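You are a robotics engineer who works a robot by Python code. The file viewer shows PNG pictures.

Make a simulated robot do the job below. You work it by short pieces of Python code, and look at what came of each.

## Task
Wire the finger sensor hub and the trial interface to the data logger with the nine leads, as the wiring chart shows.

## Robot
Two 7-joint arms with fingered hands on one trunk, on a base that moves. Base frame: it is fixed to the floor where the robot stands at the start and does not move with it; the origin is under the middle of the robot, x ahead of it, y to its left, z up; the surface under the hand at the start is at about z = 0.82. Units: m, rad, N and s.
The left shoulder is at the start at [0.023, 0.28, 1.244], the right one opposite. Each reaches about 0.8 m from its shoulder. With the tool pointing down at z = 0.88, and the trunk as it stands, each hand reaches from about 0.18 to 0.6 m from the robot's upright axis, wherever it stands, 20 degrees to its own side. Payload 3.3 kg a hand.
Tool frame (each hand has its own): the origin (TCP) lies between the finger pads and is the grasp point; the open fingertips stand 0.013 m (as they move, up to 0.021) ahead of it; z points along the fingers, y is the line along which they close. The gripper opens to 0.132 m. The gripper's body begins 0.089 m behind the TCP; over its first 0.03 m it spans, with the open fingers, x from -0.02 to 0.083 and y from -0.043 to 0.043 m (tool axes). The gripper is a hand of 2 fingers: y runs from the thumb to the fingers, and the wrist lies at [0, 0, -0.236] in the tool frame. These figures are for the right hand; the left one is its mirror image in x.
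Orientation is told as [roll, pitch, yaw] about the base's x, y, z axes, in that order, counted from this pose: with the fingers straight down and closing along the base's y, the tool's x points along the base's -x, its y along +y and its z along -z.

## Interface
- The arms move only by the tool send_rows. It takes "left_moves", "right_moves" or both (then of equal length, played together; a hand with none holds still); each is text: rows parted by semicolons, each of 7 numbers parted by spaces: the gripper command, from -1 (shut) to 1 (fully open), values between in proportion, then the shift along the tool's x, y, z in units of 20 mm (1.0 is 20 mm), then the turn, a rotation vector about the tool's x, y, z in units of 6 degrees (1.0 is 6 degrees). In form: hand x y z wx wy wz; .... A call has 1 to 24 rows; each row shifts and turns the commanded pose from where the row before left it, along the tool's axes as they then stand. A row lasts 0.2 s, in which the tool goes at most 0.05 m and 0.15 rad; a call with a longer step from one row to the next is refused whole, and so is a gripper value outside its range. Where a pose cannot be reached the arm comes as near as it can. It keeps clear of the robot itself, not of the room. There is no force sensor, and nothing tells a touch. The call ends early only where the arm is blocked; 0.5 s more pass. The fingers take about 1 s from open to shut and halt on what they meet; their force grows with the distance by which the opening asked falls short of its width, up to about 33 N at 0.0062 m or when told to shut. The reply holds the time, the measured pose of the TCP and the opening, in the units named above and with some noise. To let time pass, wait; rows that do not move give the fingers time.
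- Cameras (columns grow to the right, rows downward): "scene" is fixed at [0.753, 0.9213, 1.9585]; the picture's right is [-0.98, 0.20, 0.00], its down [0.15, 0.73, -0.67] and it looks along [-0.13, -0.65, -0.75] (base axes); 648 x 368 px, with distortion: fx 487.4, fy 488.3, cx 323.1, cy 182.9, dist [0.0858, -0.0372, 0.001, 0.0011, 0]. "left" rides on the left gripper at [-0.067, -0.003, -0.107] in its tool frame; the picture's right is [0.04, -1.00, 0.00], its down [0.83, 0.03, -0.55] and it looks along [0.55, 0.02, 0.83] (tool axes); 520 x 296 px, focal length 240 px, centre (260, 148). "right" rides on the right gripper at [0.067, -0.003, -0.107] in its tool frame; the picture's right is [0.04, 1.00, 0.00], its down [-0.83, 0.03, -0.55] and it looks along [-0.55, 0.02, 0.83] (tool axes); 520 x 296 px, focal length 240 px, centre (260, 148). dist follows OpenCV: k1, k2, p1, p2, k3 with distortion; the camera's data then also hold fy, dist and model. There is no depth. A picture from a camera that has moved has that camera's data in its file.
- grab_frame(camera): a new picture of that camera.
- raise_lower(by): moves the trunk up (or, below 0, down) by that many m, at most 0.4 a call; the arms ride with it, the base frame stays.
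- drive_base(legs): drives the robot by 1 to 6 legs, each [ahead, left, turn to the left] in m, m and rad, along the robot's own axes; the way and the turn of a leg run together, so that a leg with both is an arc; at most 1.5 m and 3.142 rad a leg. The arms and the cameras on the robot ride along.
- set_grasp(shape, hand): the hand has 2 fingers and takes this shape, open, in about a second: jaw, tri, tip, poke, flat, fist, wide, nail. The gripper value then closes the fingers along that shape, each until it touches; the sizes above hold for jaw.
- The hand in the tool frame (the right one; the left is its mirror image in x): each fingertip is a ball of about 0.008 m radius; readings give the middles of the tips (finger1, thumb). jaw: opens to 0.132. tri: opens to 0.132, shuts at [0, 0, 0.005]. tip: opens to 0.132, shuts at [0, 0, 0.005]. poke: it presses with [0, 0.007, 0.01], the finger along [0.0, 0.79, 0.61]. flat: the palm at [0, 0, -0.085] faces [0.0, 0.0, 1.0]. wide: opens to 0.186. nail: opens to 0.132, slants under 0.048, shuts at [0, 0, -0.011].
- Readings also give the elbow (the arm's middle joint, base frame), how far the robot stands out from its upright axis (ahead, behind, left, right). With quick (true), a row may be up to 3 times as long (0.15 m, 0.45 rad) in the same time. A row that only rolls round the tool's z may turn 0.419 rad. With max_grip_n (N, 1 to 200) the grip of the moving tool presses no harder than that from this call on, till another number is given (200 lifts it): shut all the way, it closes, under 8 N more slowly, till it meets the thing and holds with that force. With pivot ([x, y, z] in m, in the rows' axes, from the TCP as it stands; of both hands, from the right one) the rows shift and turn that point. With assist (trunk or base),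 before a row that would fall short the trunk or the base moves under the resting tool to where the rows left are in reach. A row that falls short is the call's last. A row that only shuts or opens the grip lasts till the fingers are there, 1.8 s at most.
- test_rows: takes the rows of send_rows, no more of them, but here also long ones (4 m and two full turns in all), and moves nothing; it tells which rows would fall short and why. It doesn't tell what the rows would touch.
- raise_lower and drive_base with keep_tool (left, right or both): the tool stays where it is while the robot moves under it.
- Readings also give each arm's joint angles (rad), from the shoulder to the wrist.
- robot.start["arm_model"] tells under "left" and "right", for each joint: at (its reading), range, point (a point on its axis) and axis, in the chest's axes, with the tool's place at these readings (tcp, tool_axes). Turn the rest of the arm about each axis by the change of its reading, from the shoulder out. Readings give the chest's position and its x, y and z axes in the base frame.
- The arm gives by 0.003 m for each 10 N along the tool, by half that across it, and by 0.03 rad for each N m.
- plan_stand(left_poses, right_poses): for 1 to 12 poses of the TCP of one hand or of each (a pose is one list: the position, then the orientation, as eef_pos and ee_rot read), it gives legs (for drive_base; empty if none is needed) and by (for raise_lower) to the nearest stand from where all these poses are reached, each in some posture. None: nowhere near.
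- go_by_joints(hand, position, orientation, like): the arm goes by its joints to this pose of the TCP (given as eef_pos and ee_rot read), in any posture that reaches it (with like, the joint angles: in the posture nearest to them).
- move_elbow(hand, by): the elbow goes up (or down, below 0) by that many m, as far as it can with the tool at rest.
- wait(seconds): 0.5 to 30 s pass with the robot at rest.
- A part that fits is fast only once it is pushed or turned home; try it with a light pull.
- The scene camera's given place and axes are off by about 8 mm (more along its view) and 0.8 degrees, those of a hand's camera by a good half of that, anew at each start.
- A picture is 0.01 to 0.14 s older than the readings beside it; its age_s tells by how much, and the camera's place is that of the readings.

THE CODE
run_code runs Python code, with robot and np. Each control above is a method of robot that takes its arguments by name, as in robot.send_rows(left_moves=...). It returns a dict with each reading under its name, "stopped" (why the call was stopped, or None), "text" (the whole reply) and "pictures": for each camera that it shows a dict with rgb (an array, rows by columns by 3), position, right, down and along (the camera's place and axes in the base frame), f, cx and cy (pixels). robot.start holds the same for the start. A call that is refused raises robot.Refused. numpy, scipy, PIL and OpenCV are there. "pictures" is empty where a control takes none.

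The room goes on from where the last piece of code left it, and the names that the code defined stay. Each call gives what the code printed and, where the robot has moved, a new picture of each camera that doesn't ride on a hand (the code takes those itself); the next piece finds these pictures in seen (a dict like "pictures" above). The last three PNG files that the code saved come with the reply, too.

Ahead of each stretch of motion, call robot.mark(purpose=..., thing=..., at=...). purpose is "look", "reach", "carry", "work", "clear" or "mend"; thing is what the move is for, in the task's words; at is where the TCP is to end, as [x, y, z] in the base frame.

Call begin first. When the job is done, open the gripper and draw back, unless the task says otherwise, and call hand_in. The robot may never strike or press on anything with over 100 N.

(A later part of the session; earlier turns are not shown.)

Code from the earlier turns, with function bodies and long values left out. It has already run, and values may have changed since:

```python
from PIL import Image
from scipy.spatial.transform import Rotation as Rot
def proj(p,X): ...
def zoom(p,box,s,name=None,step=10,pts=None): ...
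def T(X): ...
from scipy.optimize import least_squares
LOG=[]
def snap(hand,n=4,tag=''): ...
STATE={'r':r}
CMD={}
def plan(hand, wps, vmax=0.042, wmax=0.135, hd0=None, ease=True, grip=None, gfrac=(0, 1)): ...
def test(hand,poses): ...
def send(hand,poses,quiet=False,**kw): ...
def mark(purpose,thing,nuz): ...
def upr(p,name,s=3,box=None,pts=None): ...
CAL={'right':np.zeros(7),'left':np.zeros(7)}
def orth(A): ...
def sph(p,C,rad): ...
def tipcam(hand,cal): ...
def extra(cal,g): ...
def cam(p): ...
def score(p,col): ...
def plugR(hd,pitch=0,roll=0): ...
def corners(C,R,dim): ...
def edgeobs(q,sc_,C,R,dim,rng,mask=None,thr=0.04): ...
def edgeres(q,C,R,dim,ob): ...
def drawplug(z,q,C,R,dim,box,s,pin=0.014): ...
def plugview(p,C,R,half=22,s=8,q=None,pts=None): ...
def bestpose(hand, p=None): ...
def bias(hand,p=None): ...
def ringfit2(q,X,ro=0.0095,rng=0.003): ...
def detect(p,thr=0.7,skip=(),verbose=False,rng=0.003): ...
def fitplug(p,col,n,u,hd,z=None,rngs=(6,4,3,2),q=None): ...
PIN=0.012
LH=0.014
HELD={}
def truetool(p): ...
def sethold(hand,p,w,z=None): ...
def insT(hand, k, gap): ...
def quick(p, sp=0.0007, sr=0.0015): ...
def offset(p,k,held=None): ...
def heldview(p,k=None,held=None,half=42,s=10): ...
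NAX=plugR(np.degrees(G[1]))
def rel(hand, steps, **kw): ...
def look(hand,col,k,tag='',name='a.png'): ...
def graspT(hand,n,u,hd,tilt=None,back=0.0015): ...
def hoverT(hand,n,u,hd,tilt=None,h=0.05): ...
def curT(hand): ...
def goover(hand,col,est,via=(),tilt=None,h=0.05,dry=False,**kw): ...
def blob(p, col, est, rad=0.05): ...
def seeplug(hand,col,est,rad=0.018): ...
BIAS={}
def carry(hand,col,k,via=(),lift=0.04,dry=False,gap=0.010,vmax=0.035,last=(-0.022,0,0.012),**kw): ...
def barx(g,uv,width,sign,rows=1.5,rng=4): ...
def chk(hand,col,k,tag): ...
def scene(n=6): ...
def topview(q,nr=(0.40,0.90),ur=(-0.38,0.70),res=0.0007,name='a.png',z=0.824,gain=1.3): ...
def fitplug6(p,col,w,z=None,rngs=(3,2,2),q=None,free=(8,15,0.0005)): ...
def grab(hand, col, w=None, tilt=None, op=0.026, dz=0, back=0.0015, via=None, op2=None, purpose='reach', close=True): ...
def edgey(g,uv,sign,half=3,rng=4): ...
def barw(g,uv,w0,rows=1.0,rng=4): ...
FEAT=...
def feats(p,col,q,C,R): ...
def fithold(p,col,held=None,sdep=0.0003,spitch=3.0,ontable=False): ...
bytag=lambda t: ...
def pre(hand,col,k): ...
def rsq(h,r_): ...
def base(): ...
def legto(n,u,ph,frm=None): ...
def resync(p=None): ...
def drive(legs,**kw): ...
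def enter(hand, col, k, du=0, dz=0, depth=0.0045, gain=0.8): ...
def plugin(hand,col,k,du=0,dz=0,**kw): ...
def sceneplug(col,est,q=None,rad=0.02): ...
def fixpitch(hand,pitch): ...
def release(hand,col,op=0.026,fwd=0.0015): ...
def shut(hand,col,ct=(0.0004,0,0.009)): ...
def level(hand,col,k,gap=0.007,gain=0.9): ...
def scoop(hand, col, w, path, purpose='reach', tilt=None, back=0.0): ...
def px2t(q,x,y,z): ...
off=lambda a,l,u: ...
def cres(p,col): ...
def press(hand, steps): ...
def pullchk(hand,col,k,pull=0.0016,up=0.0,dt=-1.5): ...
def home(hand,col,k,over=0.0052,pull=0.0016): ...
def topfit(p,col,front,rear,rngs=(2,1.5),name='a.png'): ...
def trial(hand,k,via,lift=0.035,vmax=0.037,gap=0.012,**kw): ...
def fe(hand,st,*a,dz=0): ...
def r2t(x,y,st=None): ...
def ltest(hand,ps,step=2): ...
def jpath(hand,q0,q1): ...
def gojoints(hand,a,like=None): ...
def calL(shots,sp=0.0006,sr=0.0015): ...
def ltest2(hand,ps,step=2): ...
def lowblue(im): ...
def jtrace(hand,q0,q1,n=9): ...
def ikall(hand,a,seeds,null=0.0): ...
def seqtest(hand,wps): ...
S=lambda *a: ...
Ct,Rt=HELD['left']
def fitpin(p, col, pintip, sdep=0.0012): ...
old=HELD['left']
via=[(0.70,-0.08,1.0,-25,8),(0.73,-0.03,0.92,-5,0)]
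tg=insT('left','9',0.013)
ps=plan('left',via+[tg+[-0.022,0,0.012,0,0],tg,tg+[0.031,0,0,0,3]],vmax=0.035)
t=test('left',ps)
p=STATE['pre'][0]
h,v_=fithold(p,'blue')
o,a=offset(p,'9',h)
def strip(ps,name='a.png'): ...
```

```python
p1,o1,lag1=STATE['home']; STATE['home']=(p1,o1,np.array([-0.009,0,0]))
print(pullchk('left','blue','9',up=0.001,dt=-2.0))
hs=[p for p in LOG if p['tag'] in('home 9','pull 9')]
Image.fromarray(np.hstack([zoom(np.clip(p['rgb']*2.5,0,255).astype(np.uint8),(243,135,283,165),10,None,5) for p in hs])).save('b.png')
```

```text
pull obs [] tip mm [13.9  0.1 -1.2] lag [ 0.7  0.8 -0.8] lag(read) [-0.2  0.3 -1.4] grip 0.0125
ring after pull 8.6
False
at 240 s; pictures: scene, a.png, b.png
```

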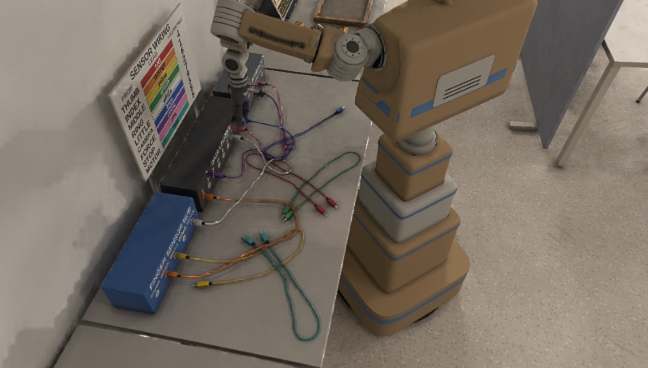

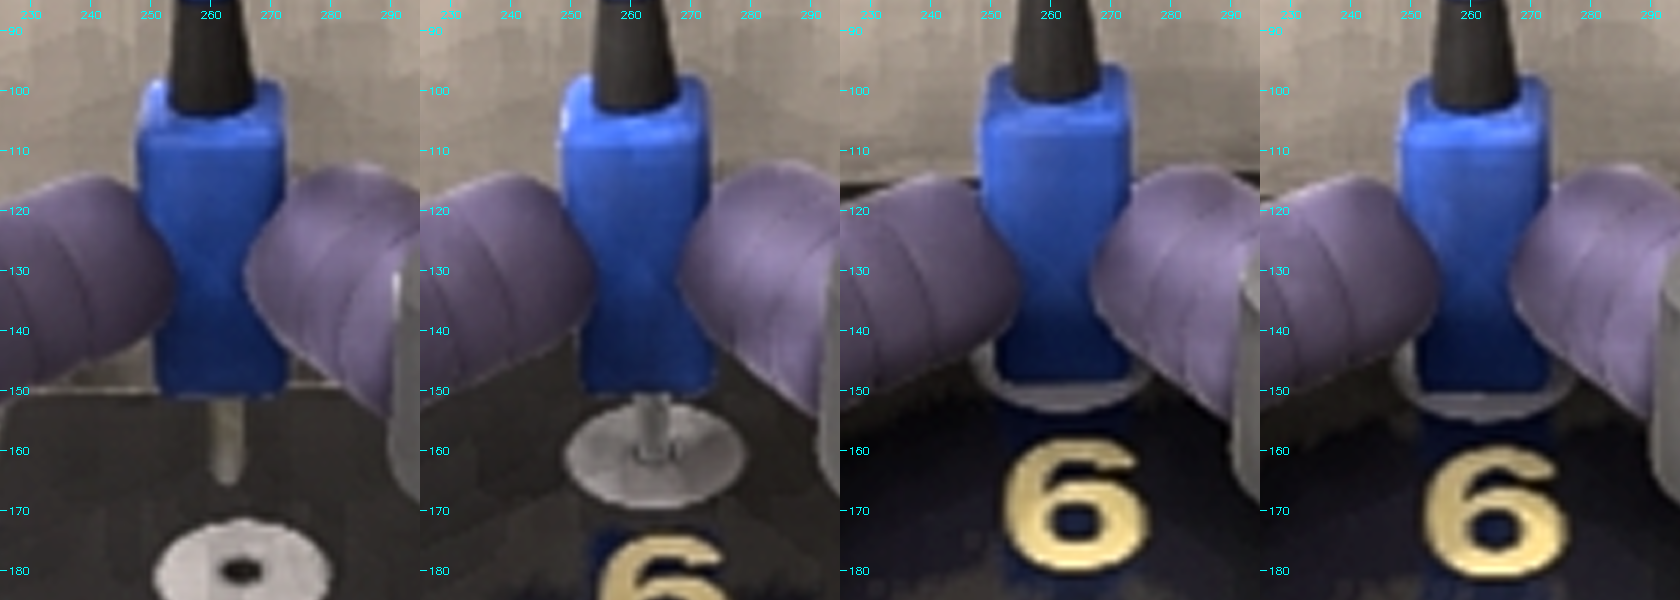

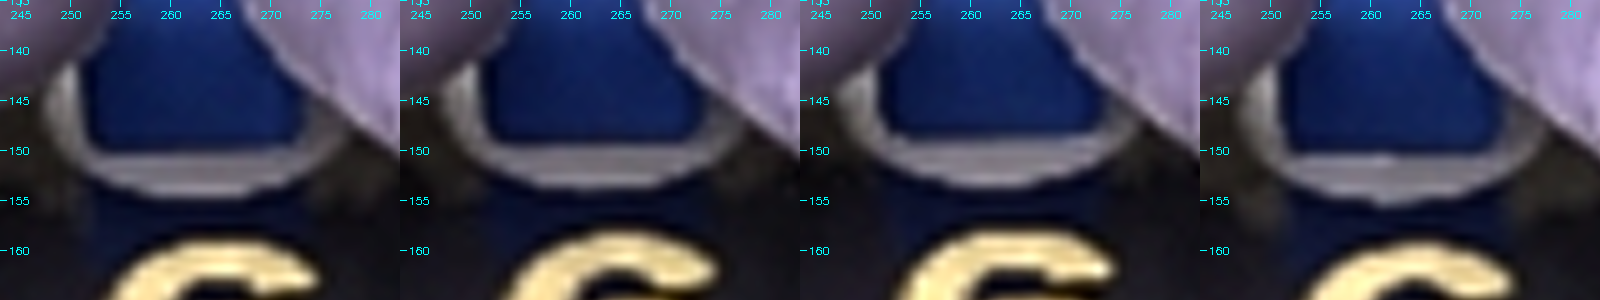

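```python
press('left',[(-0.0016,0,0,0)])
p2,o2,lag2=chk('left','blue','9','pull')
hs=[p for p in LOG if p['tag'] in('home 9','pull 9')][-3:]
Image.fromarray(np.hstack([zoom(np.clip(p['rgb']*2.5,0,255).astype(np.uint8),(243,135,283,165),10,None,5) for p in hs])).save('b.png')
q=scene(10); topview(q,(0.42,0.82),(0.22,0.72),0.0005,'a.png',gain=1.5)
wt=sceneplug('teal',(0.66,0.405,-50),q,0.012); wt2=sceneplug('teal',(0.703,0.425,-25),q,0.012); wbl=sceneplug('blue',(0.555,-0.17,-120),q,0.015)
```

```text
pull obs [] tip mm [13.8 -0.7 -0.7] lag [ 2.1 -0.  -0.5] lag(read) [ 1.1  0.2 -1. ] grip 0.0122
scene teal [  0.66    0.412 -50.   ] [  0.6595   0.4114 -47.2278] 0.05
scene teal [  0.702   0.431 -28.   ] [  0.6999   0.4301 -25.8236] 0.13
scene blue [   0.554   -0.162 -108.   ] [   0.5574   -0.1607 -112.2518] 0.18
at 240 s; pictures: scene, b.png, a.png
```

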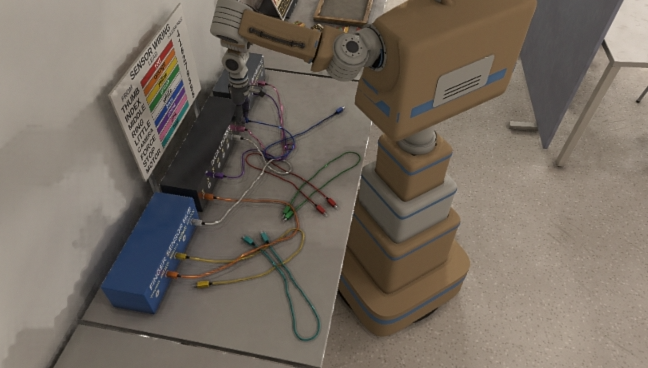

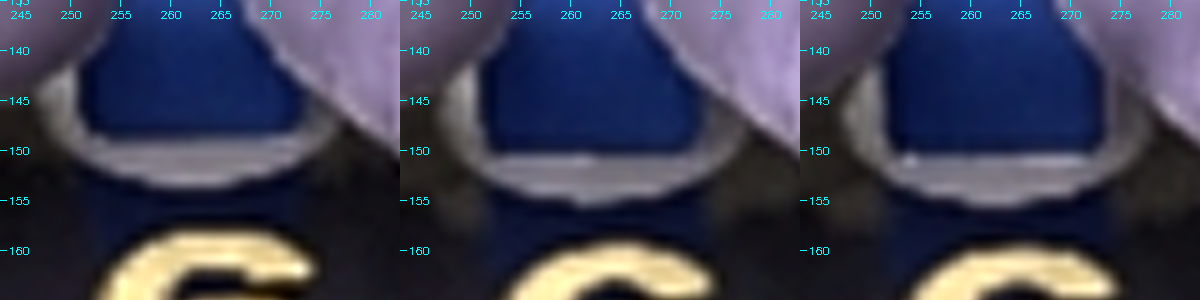

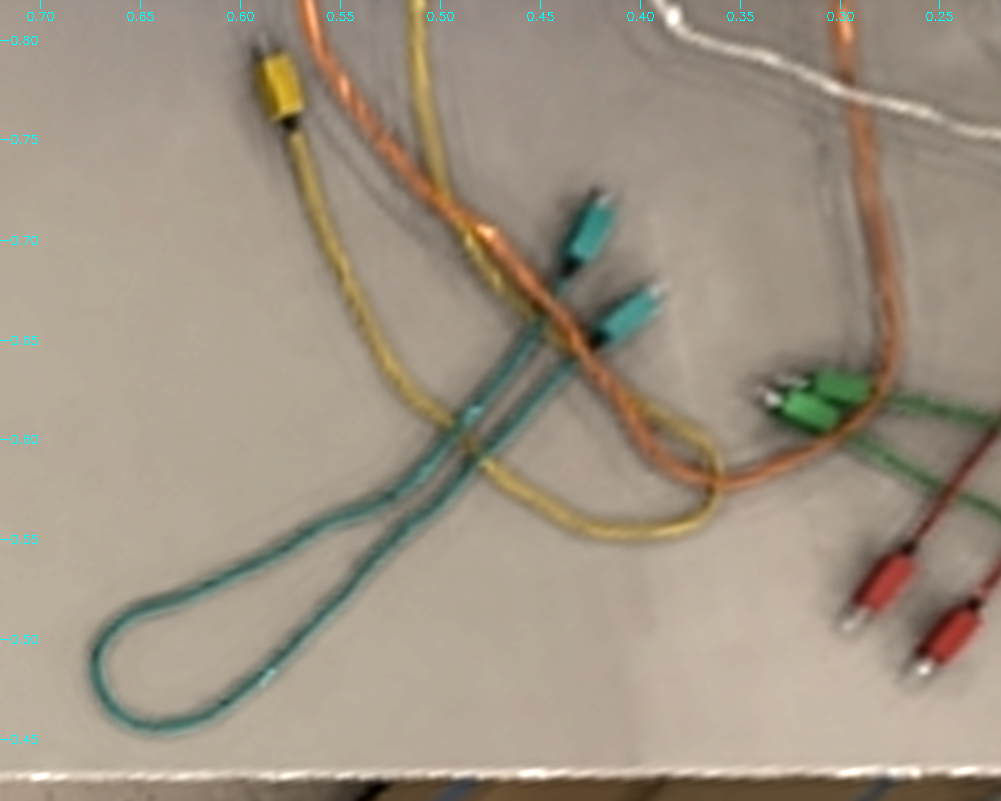

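```python
c=curT('left'); up=c+[-0.010,0,0.028,0,2]
goover('left','teal',wt,via=[up,(0.77,0.17,0.93,-15,12)],dry=True)
mark('clear','blue lead',up); X,R=CMD['left']; send('left',[(X+NAX[:,0]*0.002,R,0.026)],quiet=True)
wt=goover('left','teal',wt,via=[up,(0.77,0.17,0.93,-15,12)])
```

```text
14 every row is in reach
left fingertips at the last pose, as now bent (base frame): [[0.75, 0.138, 0.879], [0.771, 0.146, 0.88]]
left t 244.6 pos [0.649  0.4225 0.8834] hd,tilt [-47.4  18.4] meas-cmd mm [ 0.5 -0.1 -2. ] deg [-0.4 -0.1 -0.1] grip 0.0301 q [ 0.9   2.39 -2.48  1.75  0.15  0.49 -0.56] stopped None
plug [  0.6605   0.4085 -48.0985] n 62 rms 0.22 moved [ 1.  -2.9 -0.9] obs ['2', '4', '5', 'RING']
at 245 s; pictures: scene, a.png
```

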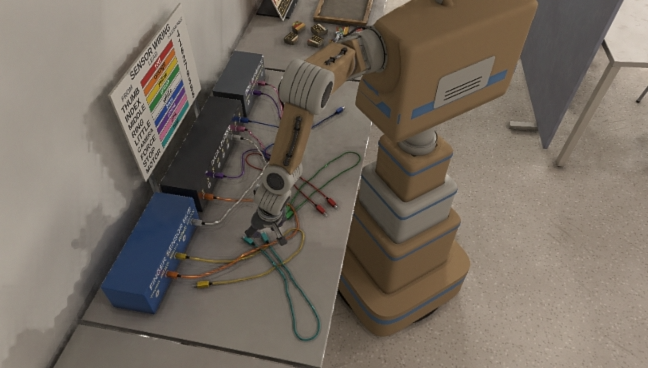

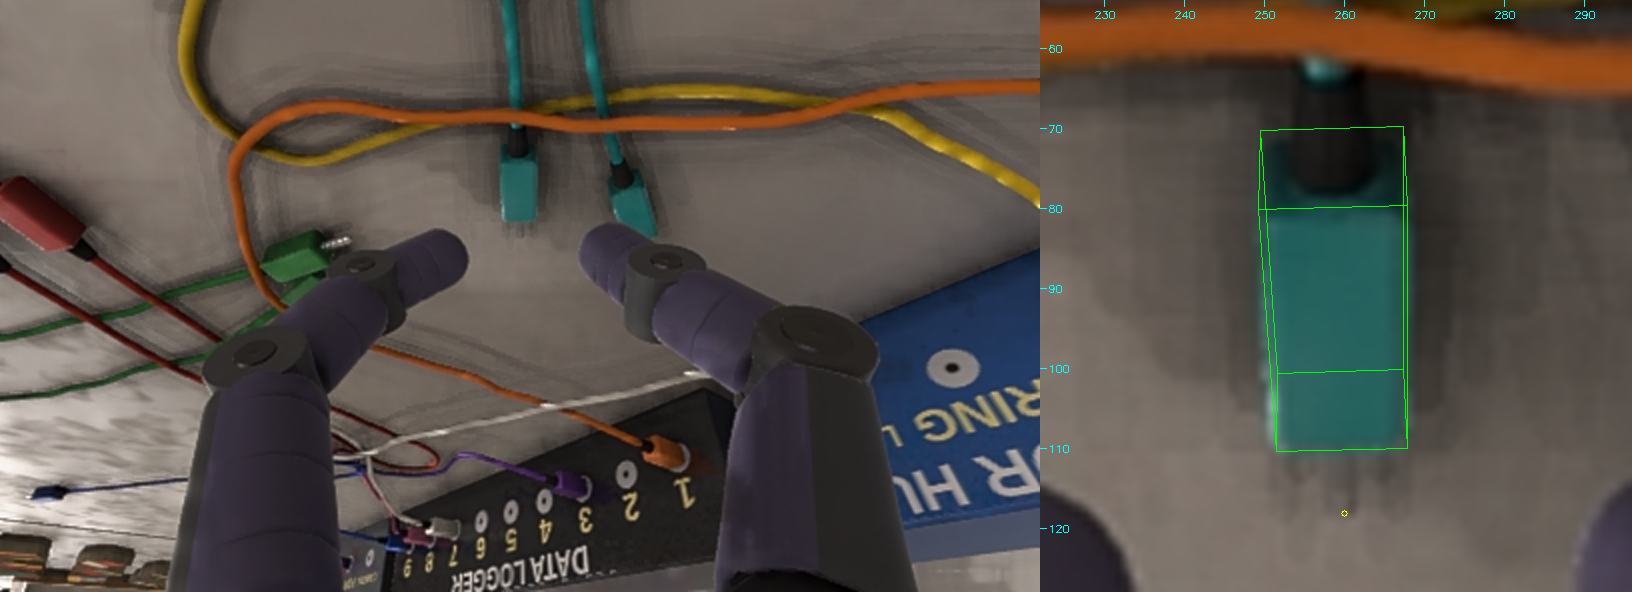

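```python
calL(LOG); p=STATE['over'][0]; wt,n_,rms=fitplug(p,'teal',*wt,rngs=(2,2)); print(wt,rms)
grab('left','teal',wt,op=0.024)
```

```text
left way [-0.  -0.3 -0.1  0.6 -0.2  0.2]
over blue [-0.1 -0.1 -0.  -0.   0.1 -0.2]
pre 9 [ 0.5  0.3 -0.2 -0.2  0.1  0.3]
home 9 [-0.4 -0.3  0.3  0.5 -0.2 -1.1]
over teal [-0.2  0.1 -0.3 -0.7  0.8  0.5]
calL [-1.3  4.6  0.2  4.1 -1.4 -1.4  0.6] sd [0.4 0.5 0.5 1.7 1.3 0.9 1.8] tips [-1.2  0.3  0.2  0.3 -1.   0.   1.6  0.5  0.3  0.4  0.6  0.5]
[  0.6604   0.4085 -48.0807] 0.21996008913643517
bias [ 1.3 -0.1 -1.9]
down: high by mm 0.3 [[0.0001, 0.0203, 0.0051], [0.0001, -0.0209, 0.0037]]
held Ct [1.7 0.8 7.6] yaw -0.7 pitch -0.8 tool z 0.8345 obs ['2', '4'] grip 0.0109 [[0.0, 0.0116, 0.0043], [-0.0004, -0.0111, 0.0039]] {'boot': [259.0, 6.7, 14.2], 'back': [258.7, 6.8, 24.2], 'front': [261.3, 13.9, 21.0], 'yf': [151.1, 14.4], 'yb': [115.4, 18.9]} [-0.25  0.26 -0.02  0.   -0.  ]
at 247 s; pictures: scene, a.png
```

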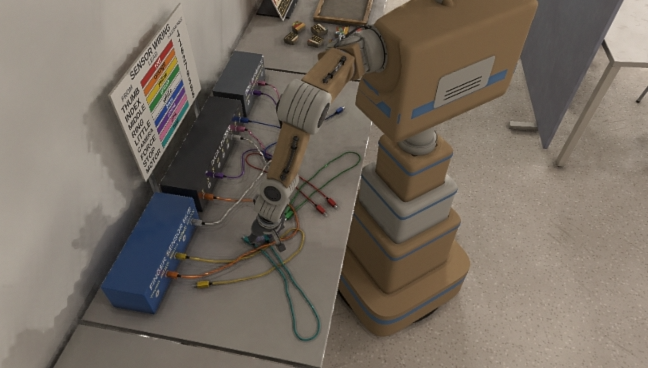

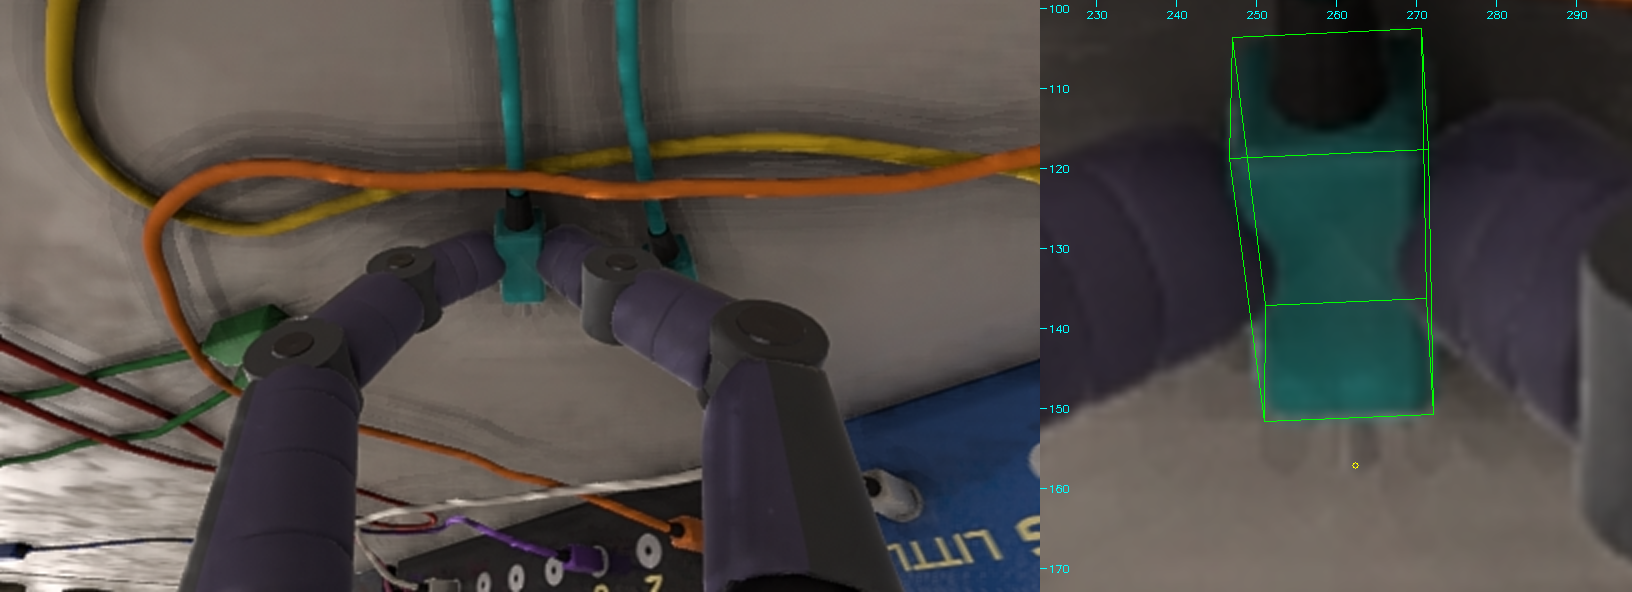

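```python
carry('left','teal','5',via=[(0.68,0.385,0.85,-48,18),(0.715,0.32,0.905,-42,18),(0.765,0.21,0.905,-18,18)],lift=0,gap=0.012,vmax=0.033)
topview(scene(4),name='b.png');
```

```text
left t 250.3 pos [0.8222 0.1568 0.8693] hd,tilt [-0.6 18.8] meas-cmd mm [0.6 0.1 0.3] deg [-0.2 -0.  -0.1] grip 0.0106 q [ 0.5   1.81 -1.16  2.24 -0.78 -0.51  1.17] stopped None
obs ['2', '5'] res 0.04 slip [-0.5 -0.  -0.  -1.2  1.4] tip mm [-12.4  -1.3   1.5] ang [-1.2  1.3] bias [ 0.9 -1.3 -0.9] dp [-1.  -0.4 -0.1  0.   0.1  0.1]
{'boot': [260.6, 16.3, 14.0], 'back': [260.4, 16.1, 24.0], 'front': [261.8, 9.8, 22.0], 'yf': [151.3, 10.4], 'yb': [114.7, 12.9]} [-0.17  0.18 -0.01 -0.01  0.01] [[0.0, 0.0116, 0.0043], [0.0, -0.0124, 0.0038]]
at 251 s; pictures: scene, a.png, b.png
```

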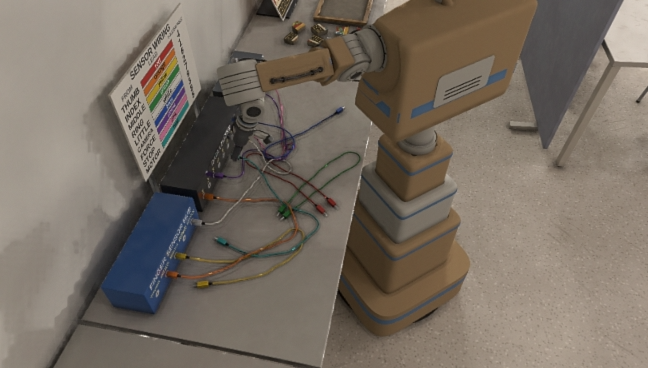

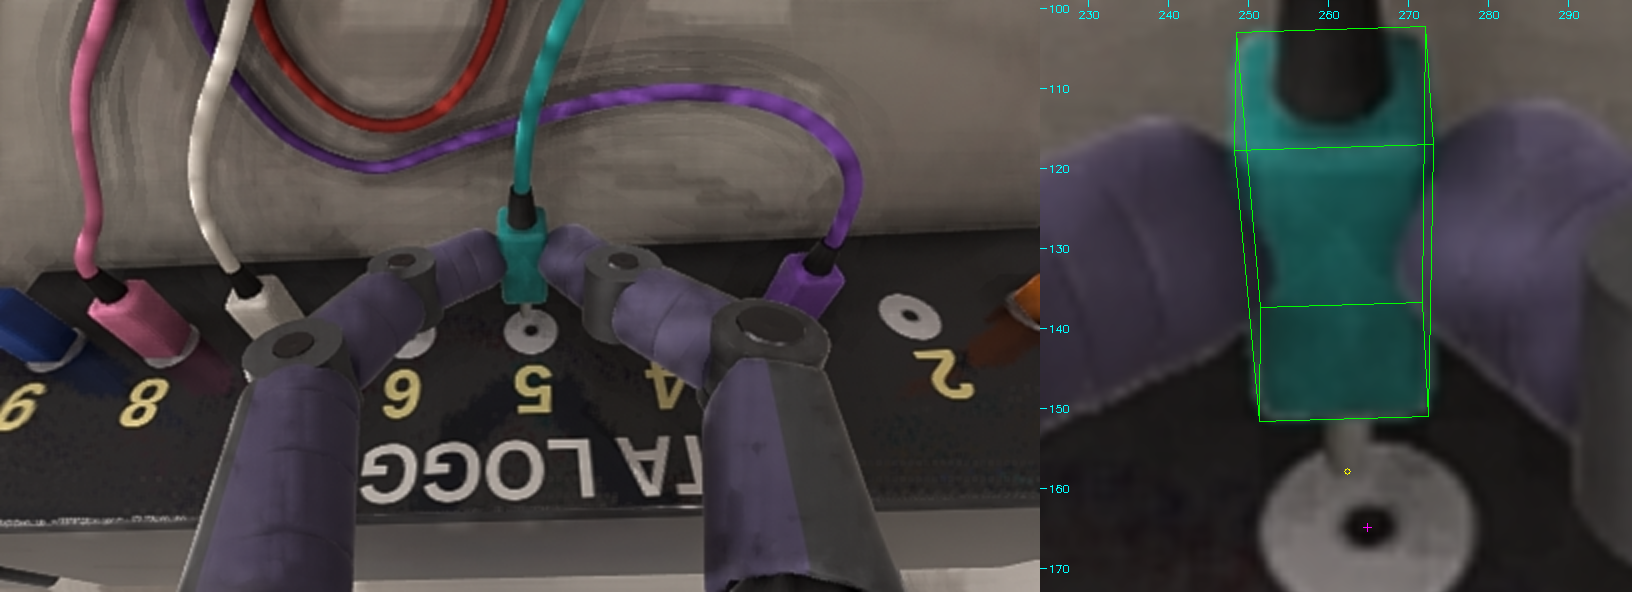

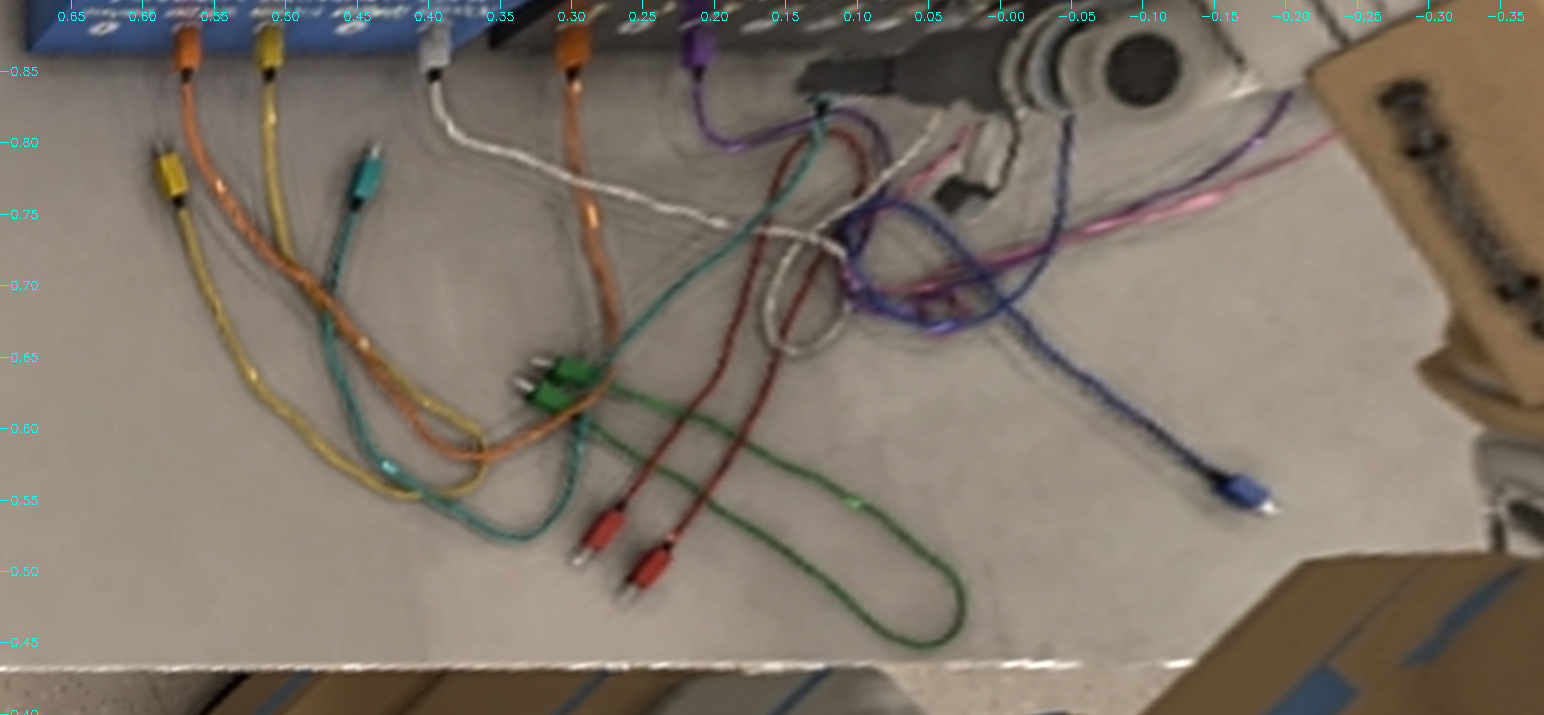

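```python
p=STATE['pre'][0]; zoom(np.clip(p['rgb']*1.8,0,255).astype(np.uint8),(0,130,160,200),7,'b.png')
def cres(p,col):
    # ring showing beyond the plug's front edge, scaled to the usual view angle (about 5.4 = flush)
    hand=p['hand']; Ct,Rt=HELD[hand]; q=tipcam(hand,CAL[hand]); d=Ct+Rt@FEAT['yf']-q['position']; d/=np.linalg.norm(d); ang=np.arcsin(-d@Rt[:,2])
    m=feats(p,col,q,Ct,Rt); yf=m['yf'][0]; x=proj(q,Ct+Rt@FEAT['yf'])[0,0]
    if col=='white': m0=feats(STATE['pre'][0],col,q,Ct,Rt); yf=m0['yf'][0]+m['yb'][0]-m0['yb'][0]
    y,s=edgey(np.log(p['rgb'].astype(float)[:,:,0]+8)*40,(x,yf+7.0),-1,1.5,rng=4.0)
    return round(float(y-yf)*np.cos(np.radians(38))/np.cos(ang),1)
def home(hand,col,k,over=0.0052,pull=0.002,lim=6.4):
    p,o,lag=STATE['enter']
    D=PIN+0.0012-o[0]+lag[0]+over; dz=-0.0006; du=np.clip(lag[1]*0.6,-0.0005,0.0005) if len(p['obs']) else 0
    press(hand,[(D*0.45,du,dz/2,0.5),(D*0.8,du,dz,1.3),(D,du,dz,1.8)])
    p1,o1,lag1=chk(hand,col,k,'home'); c=cres(p1,col); print('ring',c); dt=1.8
    for i in range(2):
        if c<lim or lag1[0]<-0.0075: break
        d=min(0.003,(c-5.2)/1.1*0.001+0.001); press(hand,[(d*0.6,0,-0.0003,0.4),(d,0,-0.0005,0.8)]); dz-=0.0005; dt+=0.8; c0=c
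        p1,o1,lag1=chk(hand,col,k,'home'); c=cres(p1,col); print('ring',c)
        if c0-c<0.4: break
    if c>=lim: strip([STATE['pre'][0],p,p1]); print('NOT FLUSH'); return False
    return pullchk(hand,col,k,pull,-dz*0.6,-dt*0.8)
print(plugin('left','teal','5',du=0.0,dz=0.0003))
```

```text
enter obs [] tip mm [ 3.2  0.  -1.2] lag [-1.3  0.  -0.9] lag(read) [-2.7  0.5 -0.1] grip 0.0113
slip at entry [ 0.2  0.  -0.   0.2  1.6]
home obs ['2'] tip mm [12.6  0.5 -0.6] lag [-5.8  0.6  0.1] lag(read) [-6.2  1.2  0.4] grip 0.0118
ring 7.0
home obs ['2'] tip mm [13.2  1.1 -0.7] lag [-7.8  1.   0.4] lag(read) [-8.5  1.2  0.9] grip 0.0116
ring 7.1
NOT FLUSH
False
at 254 s; pictures: scene, b.png, a.png
```

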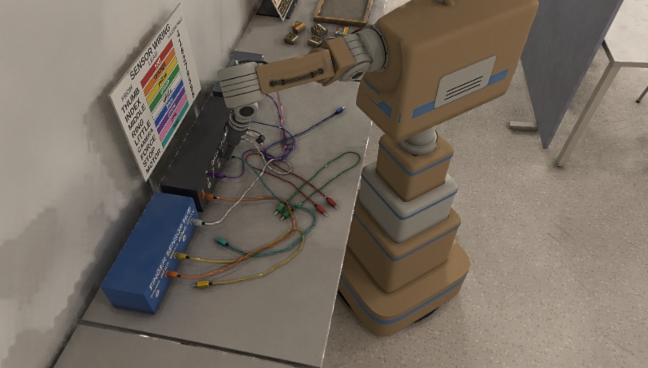

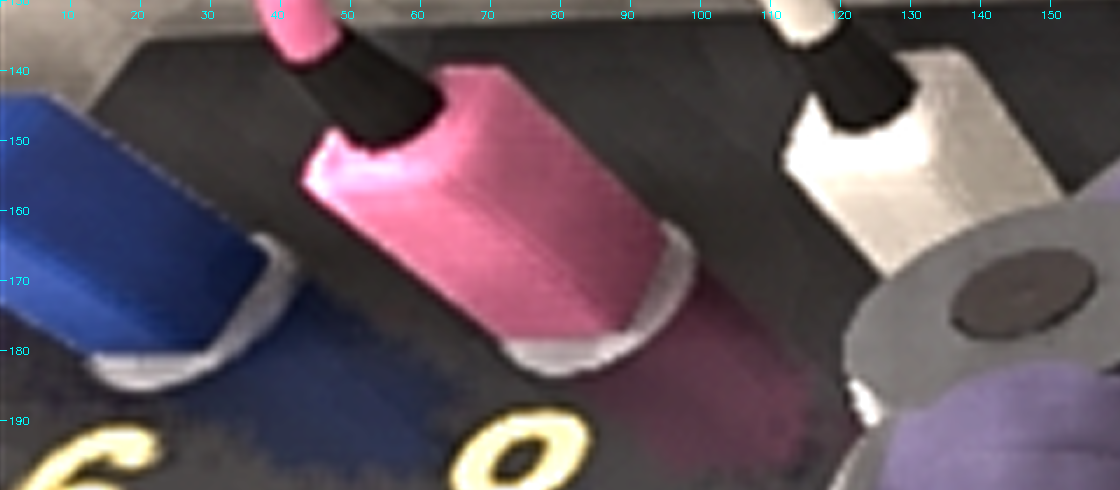

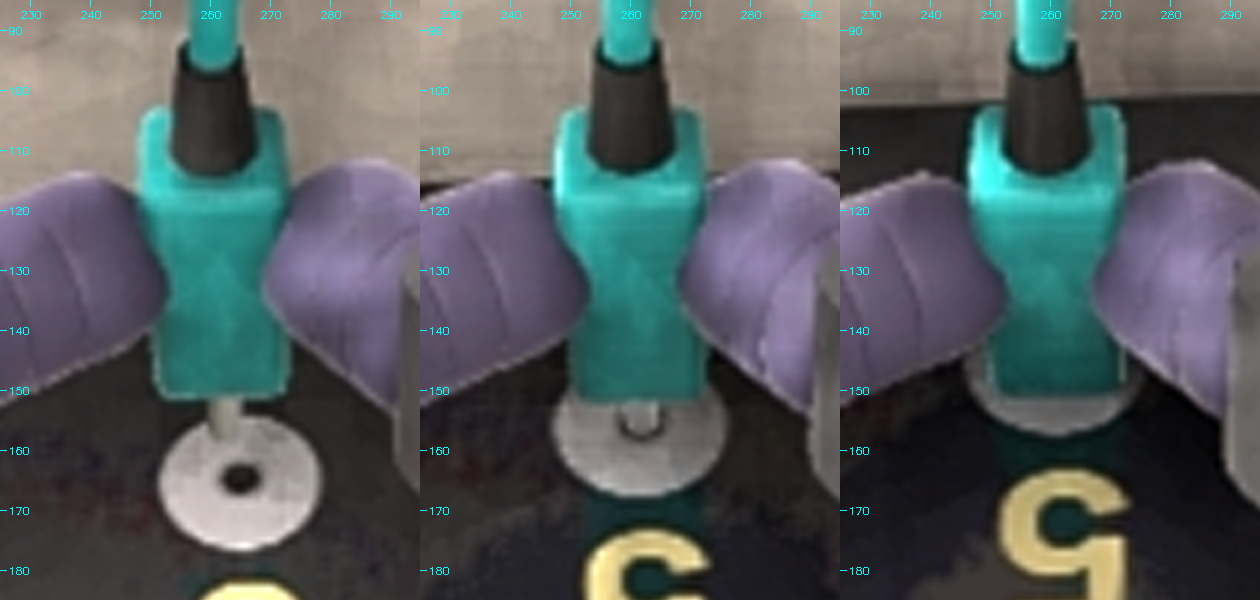

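```python
press('left',[(0.0,0.0011,0.0004,0.3)])
p1,o1,lag1=chk('left','teal','5','home'); print(cres(p1,'teal'))
hs=[p for p in LOG if p['tag']=='home 5']+[LOG[16],LOG[39]]
Image.fromarray(np.hstack([zoom(np.clip(p['rgb']*2.2,0,255).astype(np.uint8),(243,140,283,175),8,None,5) for p in hs])).save('b.png')
for p in hs[:3]+[LOG[16],LOG[39]]:
    x=261 if p['hand']=='left' else 263; print(p['tag'],p['rgb'][147:165,x-1:x+2,0].mean(1).round().astype(int))
```

```text
home obs [] tip mm [14.3  0.6  1. ] lag [-6.7 -0.4  1.6] lag(read) [-8.4  0.3  0.6] grip 0.0116
6.9
home 5 [16 16 14 16 24 49 54 56 58 61 67 21  5  7  8  9 19 67]
home 5 [ 15  14  13  17  32  53  55  57  60  64  58  18   6   7   8   8  38 103]
home 5 [ 16  16  15  21  39  54  57  59  61  65  39  10   7   7   8   9  38 105]
home 3 [29 29 28 28 29 29 26 30 48 44 42 46 47 24  9 10 10 10]
home 1 [52 49 48 48 47 45 45 46 44 41 45 45 45 49 54 31 26 30]
at 254 s; pictures: scene, b.png
```

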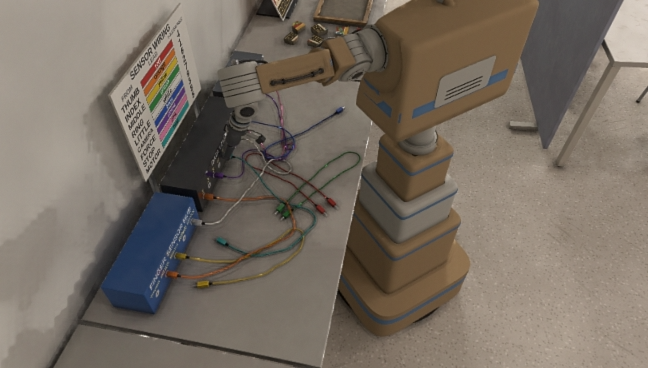

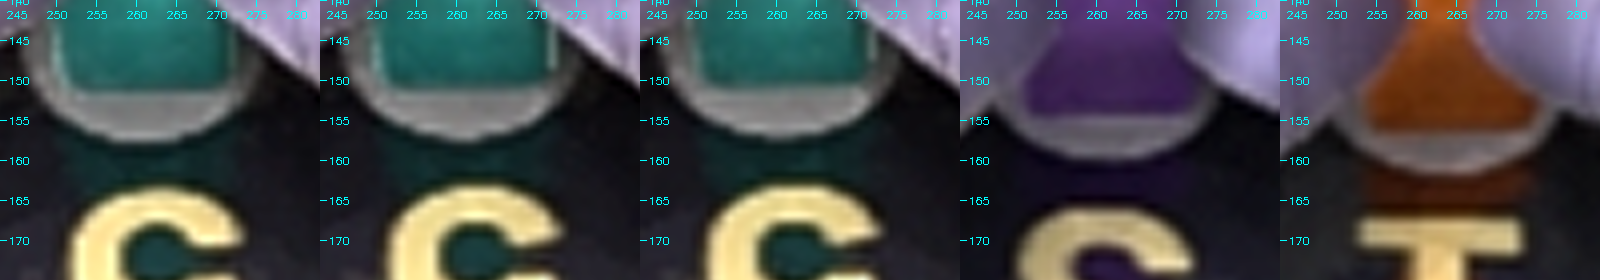

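```python
p1,o1,lag1=STATE['home']; STATE['home']=(p1,o1,np.array([-0.008,0,0]))
pullchk('left','teal','5',pull=0.0024,up=0.0002,dt=-2.2)
q=scene(10); topview(q,(0.47,0.87),(0.12,0.65),0.0005,'b.png',gain=1.5); wt2=sceneplug('teal',(0.775,0.445,-17),q,0.012)
```

```text
pull obs ['2'] tip mm [11.9  0.9 -0.5] lag [ 1.8 -0.2 -0.1] lag(read) [ 0.6 -0.1  0.1] grip 0.0115
ring after pull 6.9
scene teal [  0.774   0.449 -26.   ] [  0.772    0.4478 -19.4587] 0.12
at 255 s; pictures: scene, a.png, b.png
```

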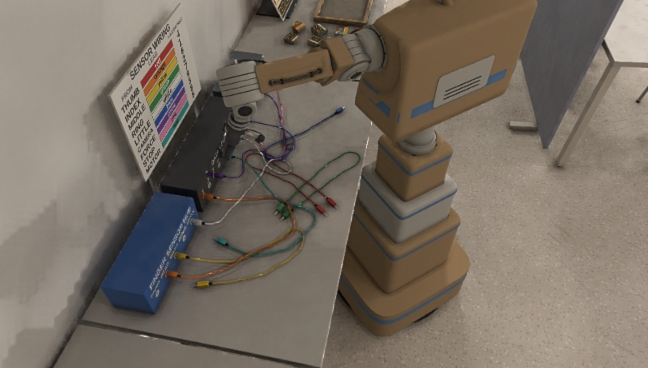

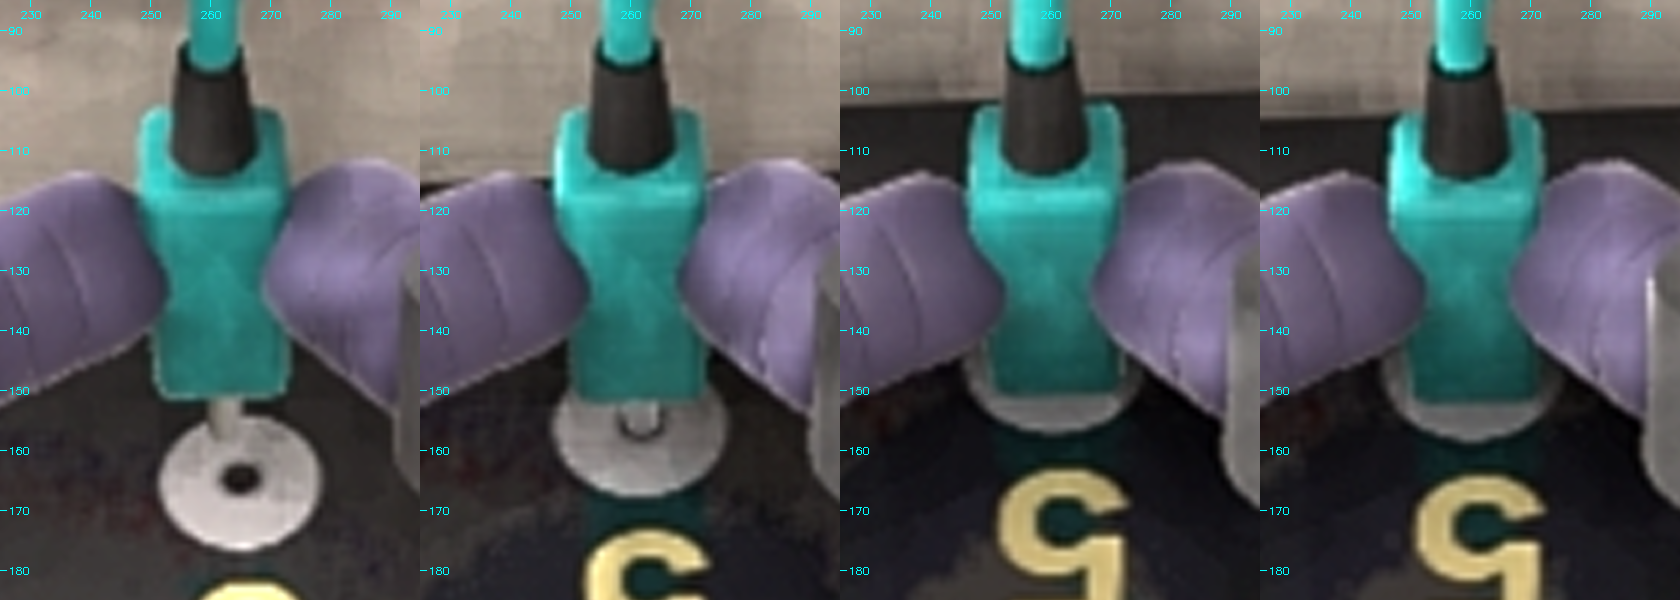

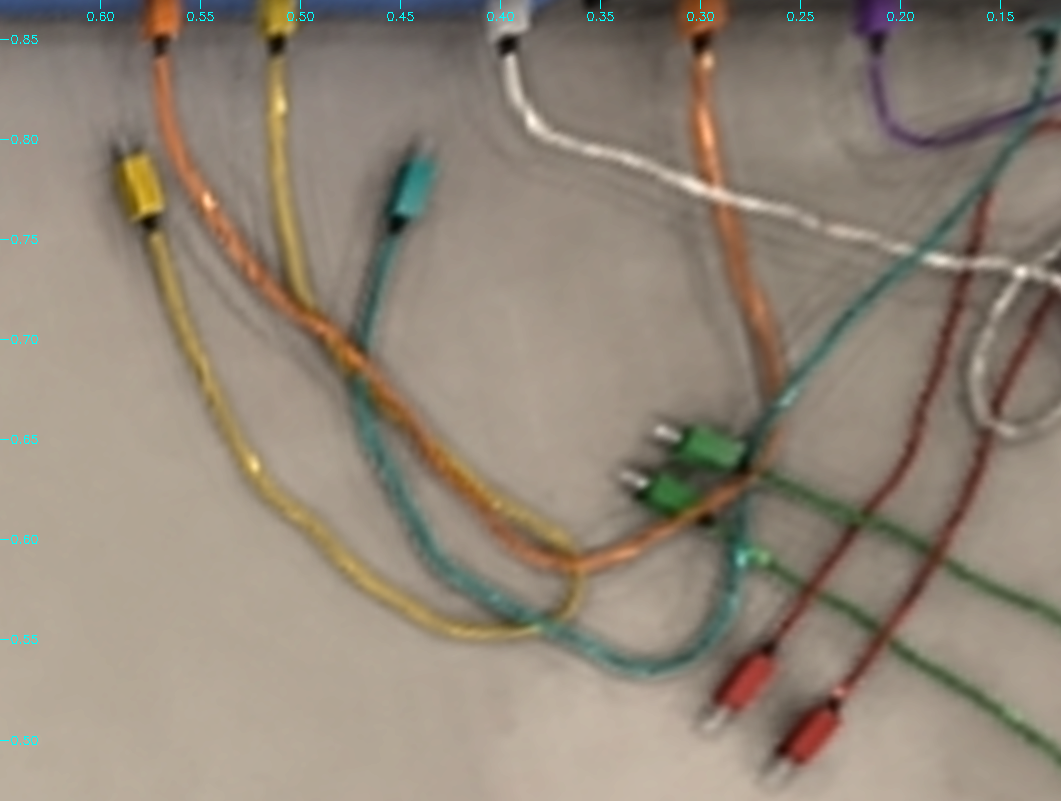

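```python
c=curT('left'); up=c+[-0.008,0,0.028,0,0]
goover('left','teal',wt2,via=[up,(0.785,0.30,0.92,-8,18)],dry=True)
up=release('left','teal')
wt2=goover('left','teal',wt2,via=[up,(0.785,0.30,0.92,-8,18)])
```

```text
10 every row is in reach
left fingertips at the last pose, as now bent (base frame): [[0.865, 0.12, 0.879], [0.879, 0.136, 0.88]]
left t 258.3 pos [0.7572 0.4525 0.8835] hd,tilt [-19.5  18.1] meas-cmd mm [ 0.1 -0.1 -1.9] deg [-0.3 -0.  -0.1] grip 0.0296 q [ 0.95  2.28 -2.25  1.59 -0.04  0.4   0.01] stopped None
plug [  0.7725   0.4462 -19.2222] n 62 rms 0.21 moved [ 0.5 -1.6  0.2] obs ['RING']
at 258 s; pictures: scene, a.png
```

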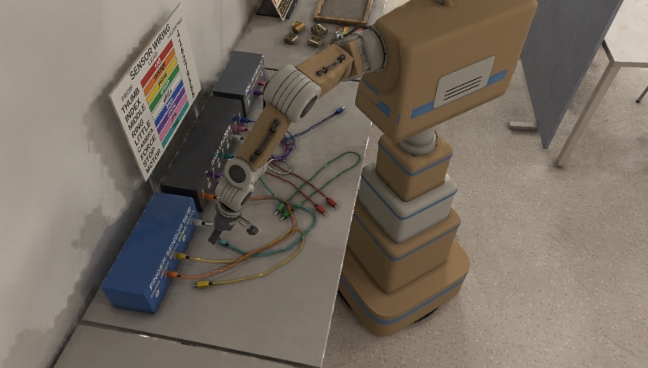

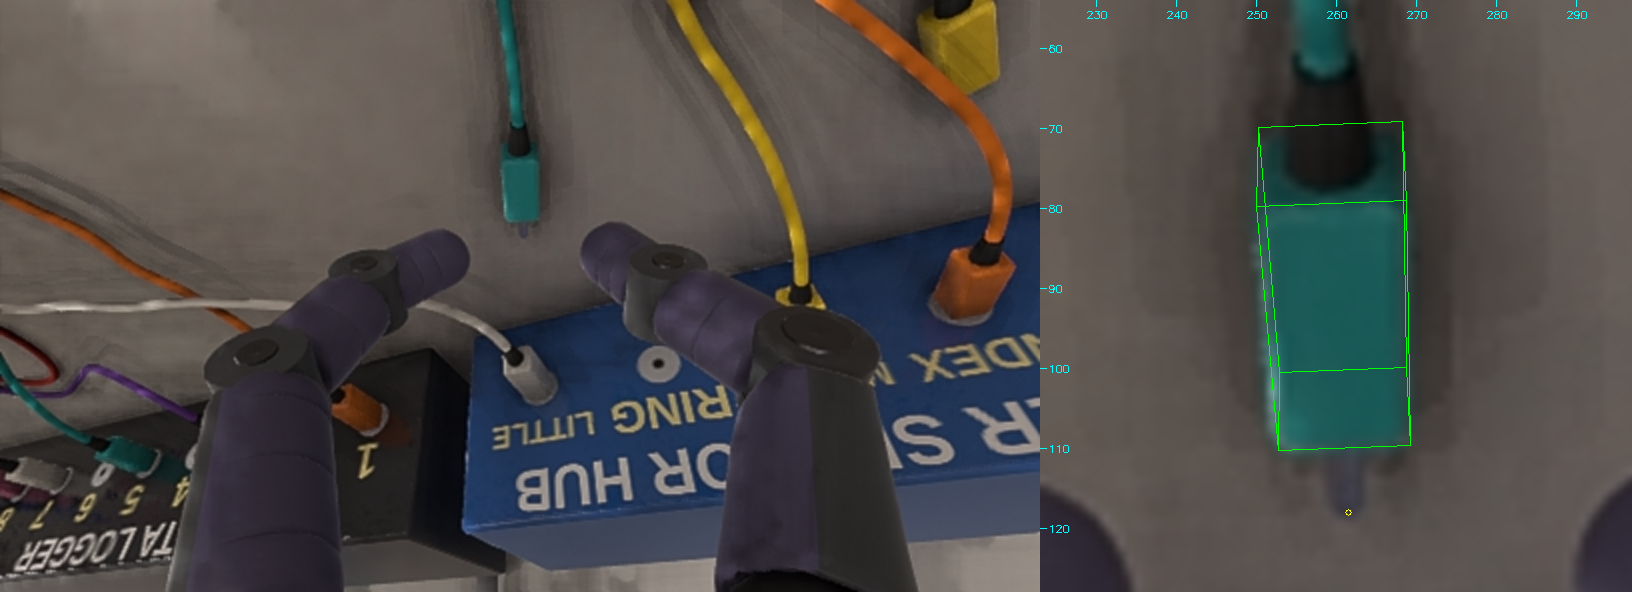

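```python
grab('left','teal',wt2+[-0.0001,-0.0003,0],op=0.025)
for via in ([(0.765,0.43,0.875,-25,18),(0.745,0.30,0.925,-45,14),(0.76,0.10,0.93,-40,10),(0.775,-0.08,0.92,-25,14),(0.785,-0.22,0.90,-8,18)],):
    ps=trial('left','MOTOR',via,lift=0.015,vmax=0.037); print(ltest2('left',ps))
```

```text
bias [ 0.2 -0.1 -2.1]
down: high by mm -1.1 [[-0.0001, 0.0199, 0.0051], [-0.0006, -0.0208, 0.0054]]
held Ct [0.2 1.3 6.4] yaw -0.2 pitch -1.1 tool z 0.8338 obs [] grip 0.0104 [[-0.0005, 0.0122, 0.0039], [-0.0007, -0.0114, 0.0032]] {'boot': [258.0, 12.0, 14.4], 'back': [258.0, 9.3, 24.4], 'front': [260.2, 11.8, 21.8], 'yf': [150.1, 11.2], 'yb': [114.1, 20.8]} [-0.12  0.13 -0.01  0.   -0.  ]
23 every row is in reach
OK
at 261 s; pictures: scene, a.png
```

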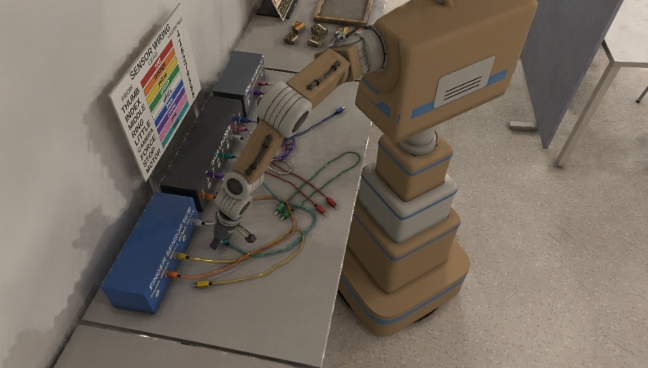

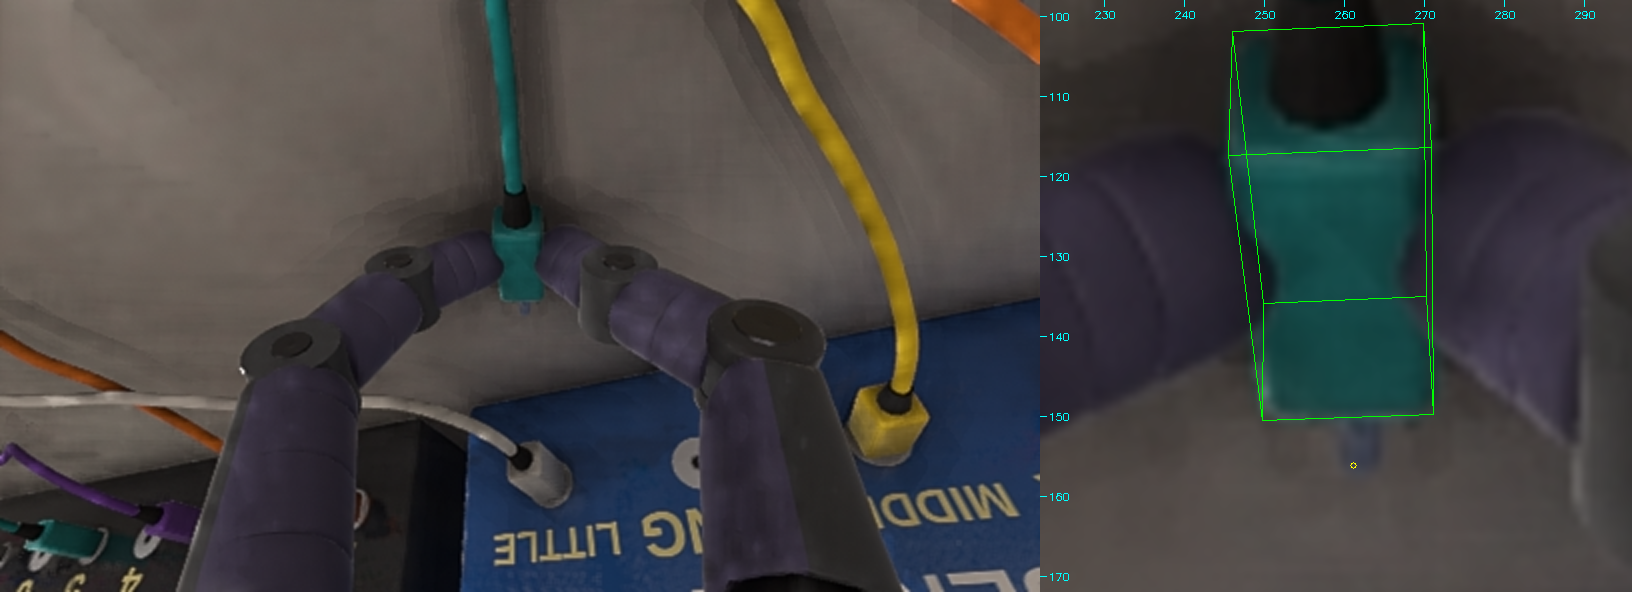

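```python
us_=[T(x[0])[1] for x in ps]; i0=int(np.argmax(np.array(us_)<-0.08)); print(i0,us_[i0])
mark('carry','teal lead',insT('left','MOTOR',0.012)); send('left',ps[:i0+1])
p=snap('left',3,'mid'); upr(p,'a.png',2)
topview(scene(5),name='b.png');
```

```text
16 -0.10898867899181924
left t 264.9 pos [ 0.7779 -0.1091  0.9133] hd,tilt [-21.7  15. ] meas-cmd mm [ 1.  -0.1 -4.1] deg [-0.1 -0.2  0.3] grip 0.0105 q [-1.03  2.52  0.61  2.15 -0.88 -0.21  1.77] stopped None
at 265 s; pictures: scene, a.png, b.png
```

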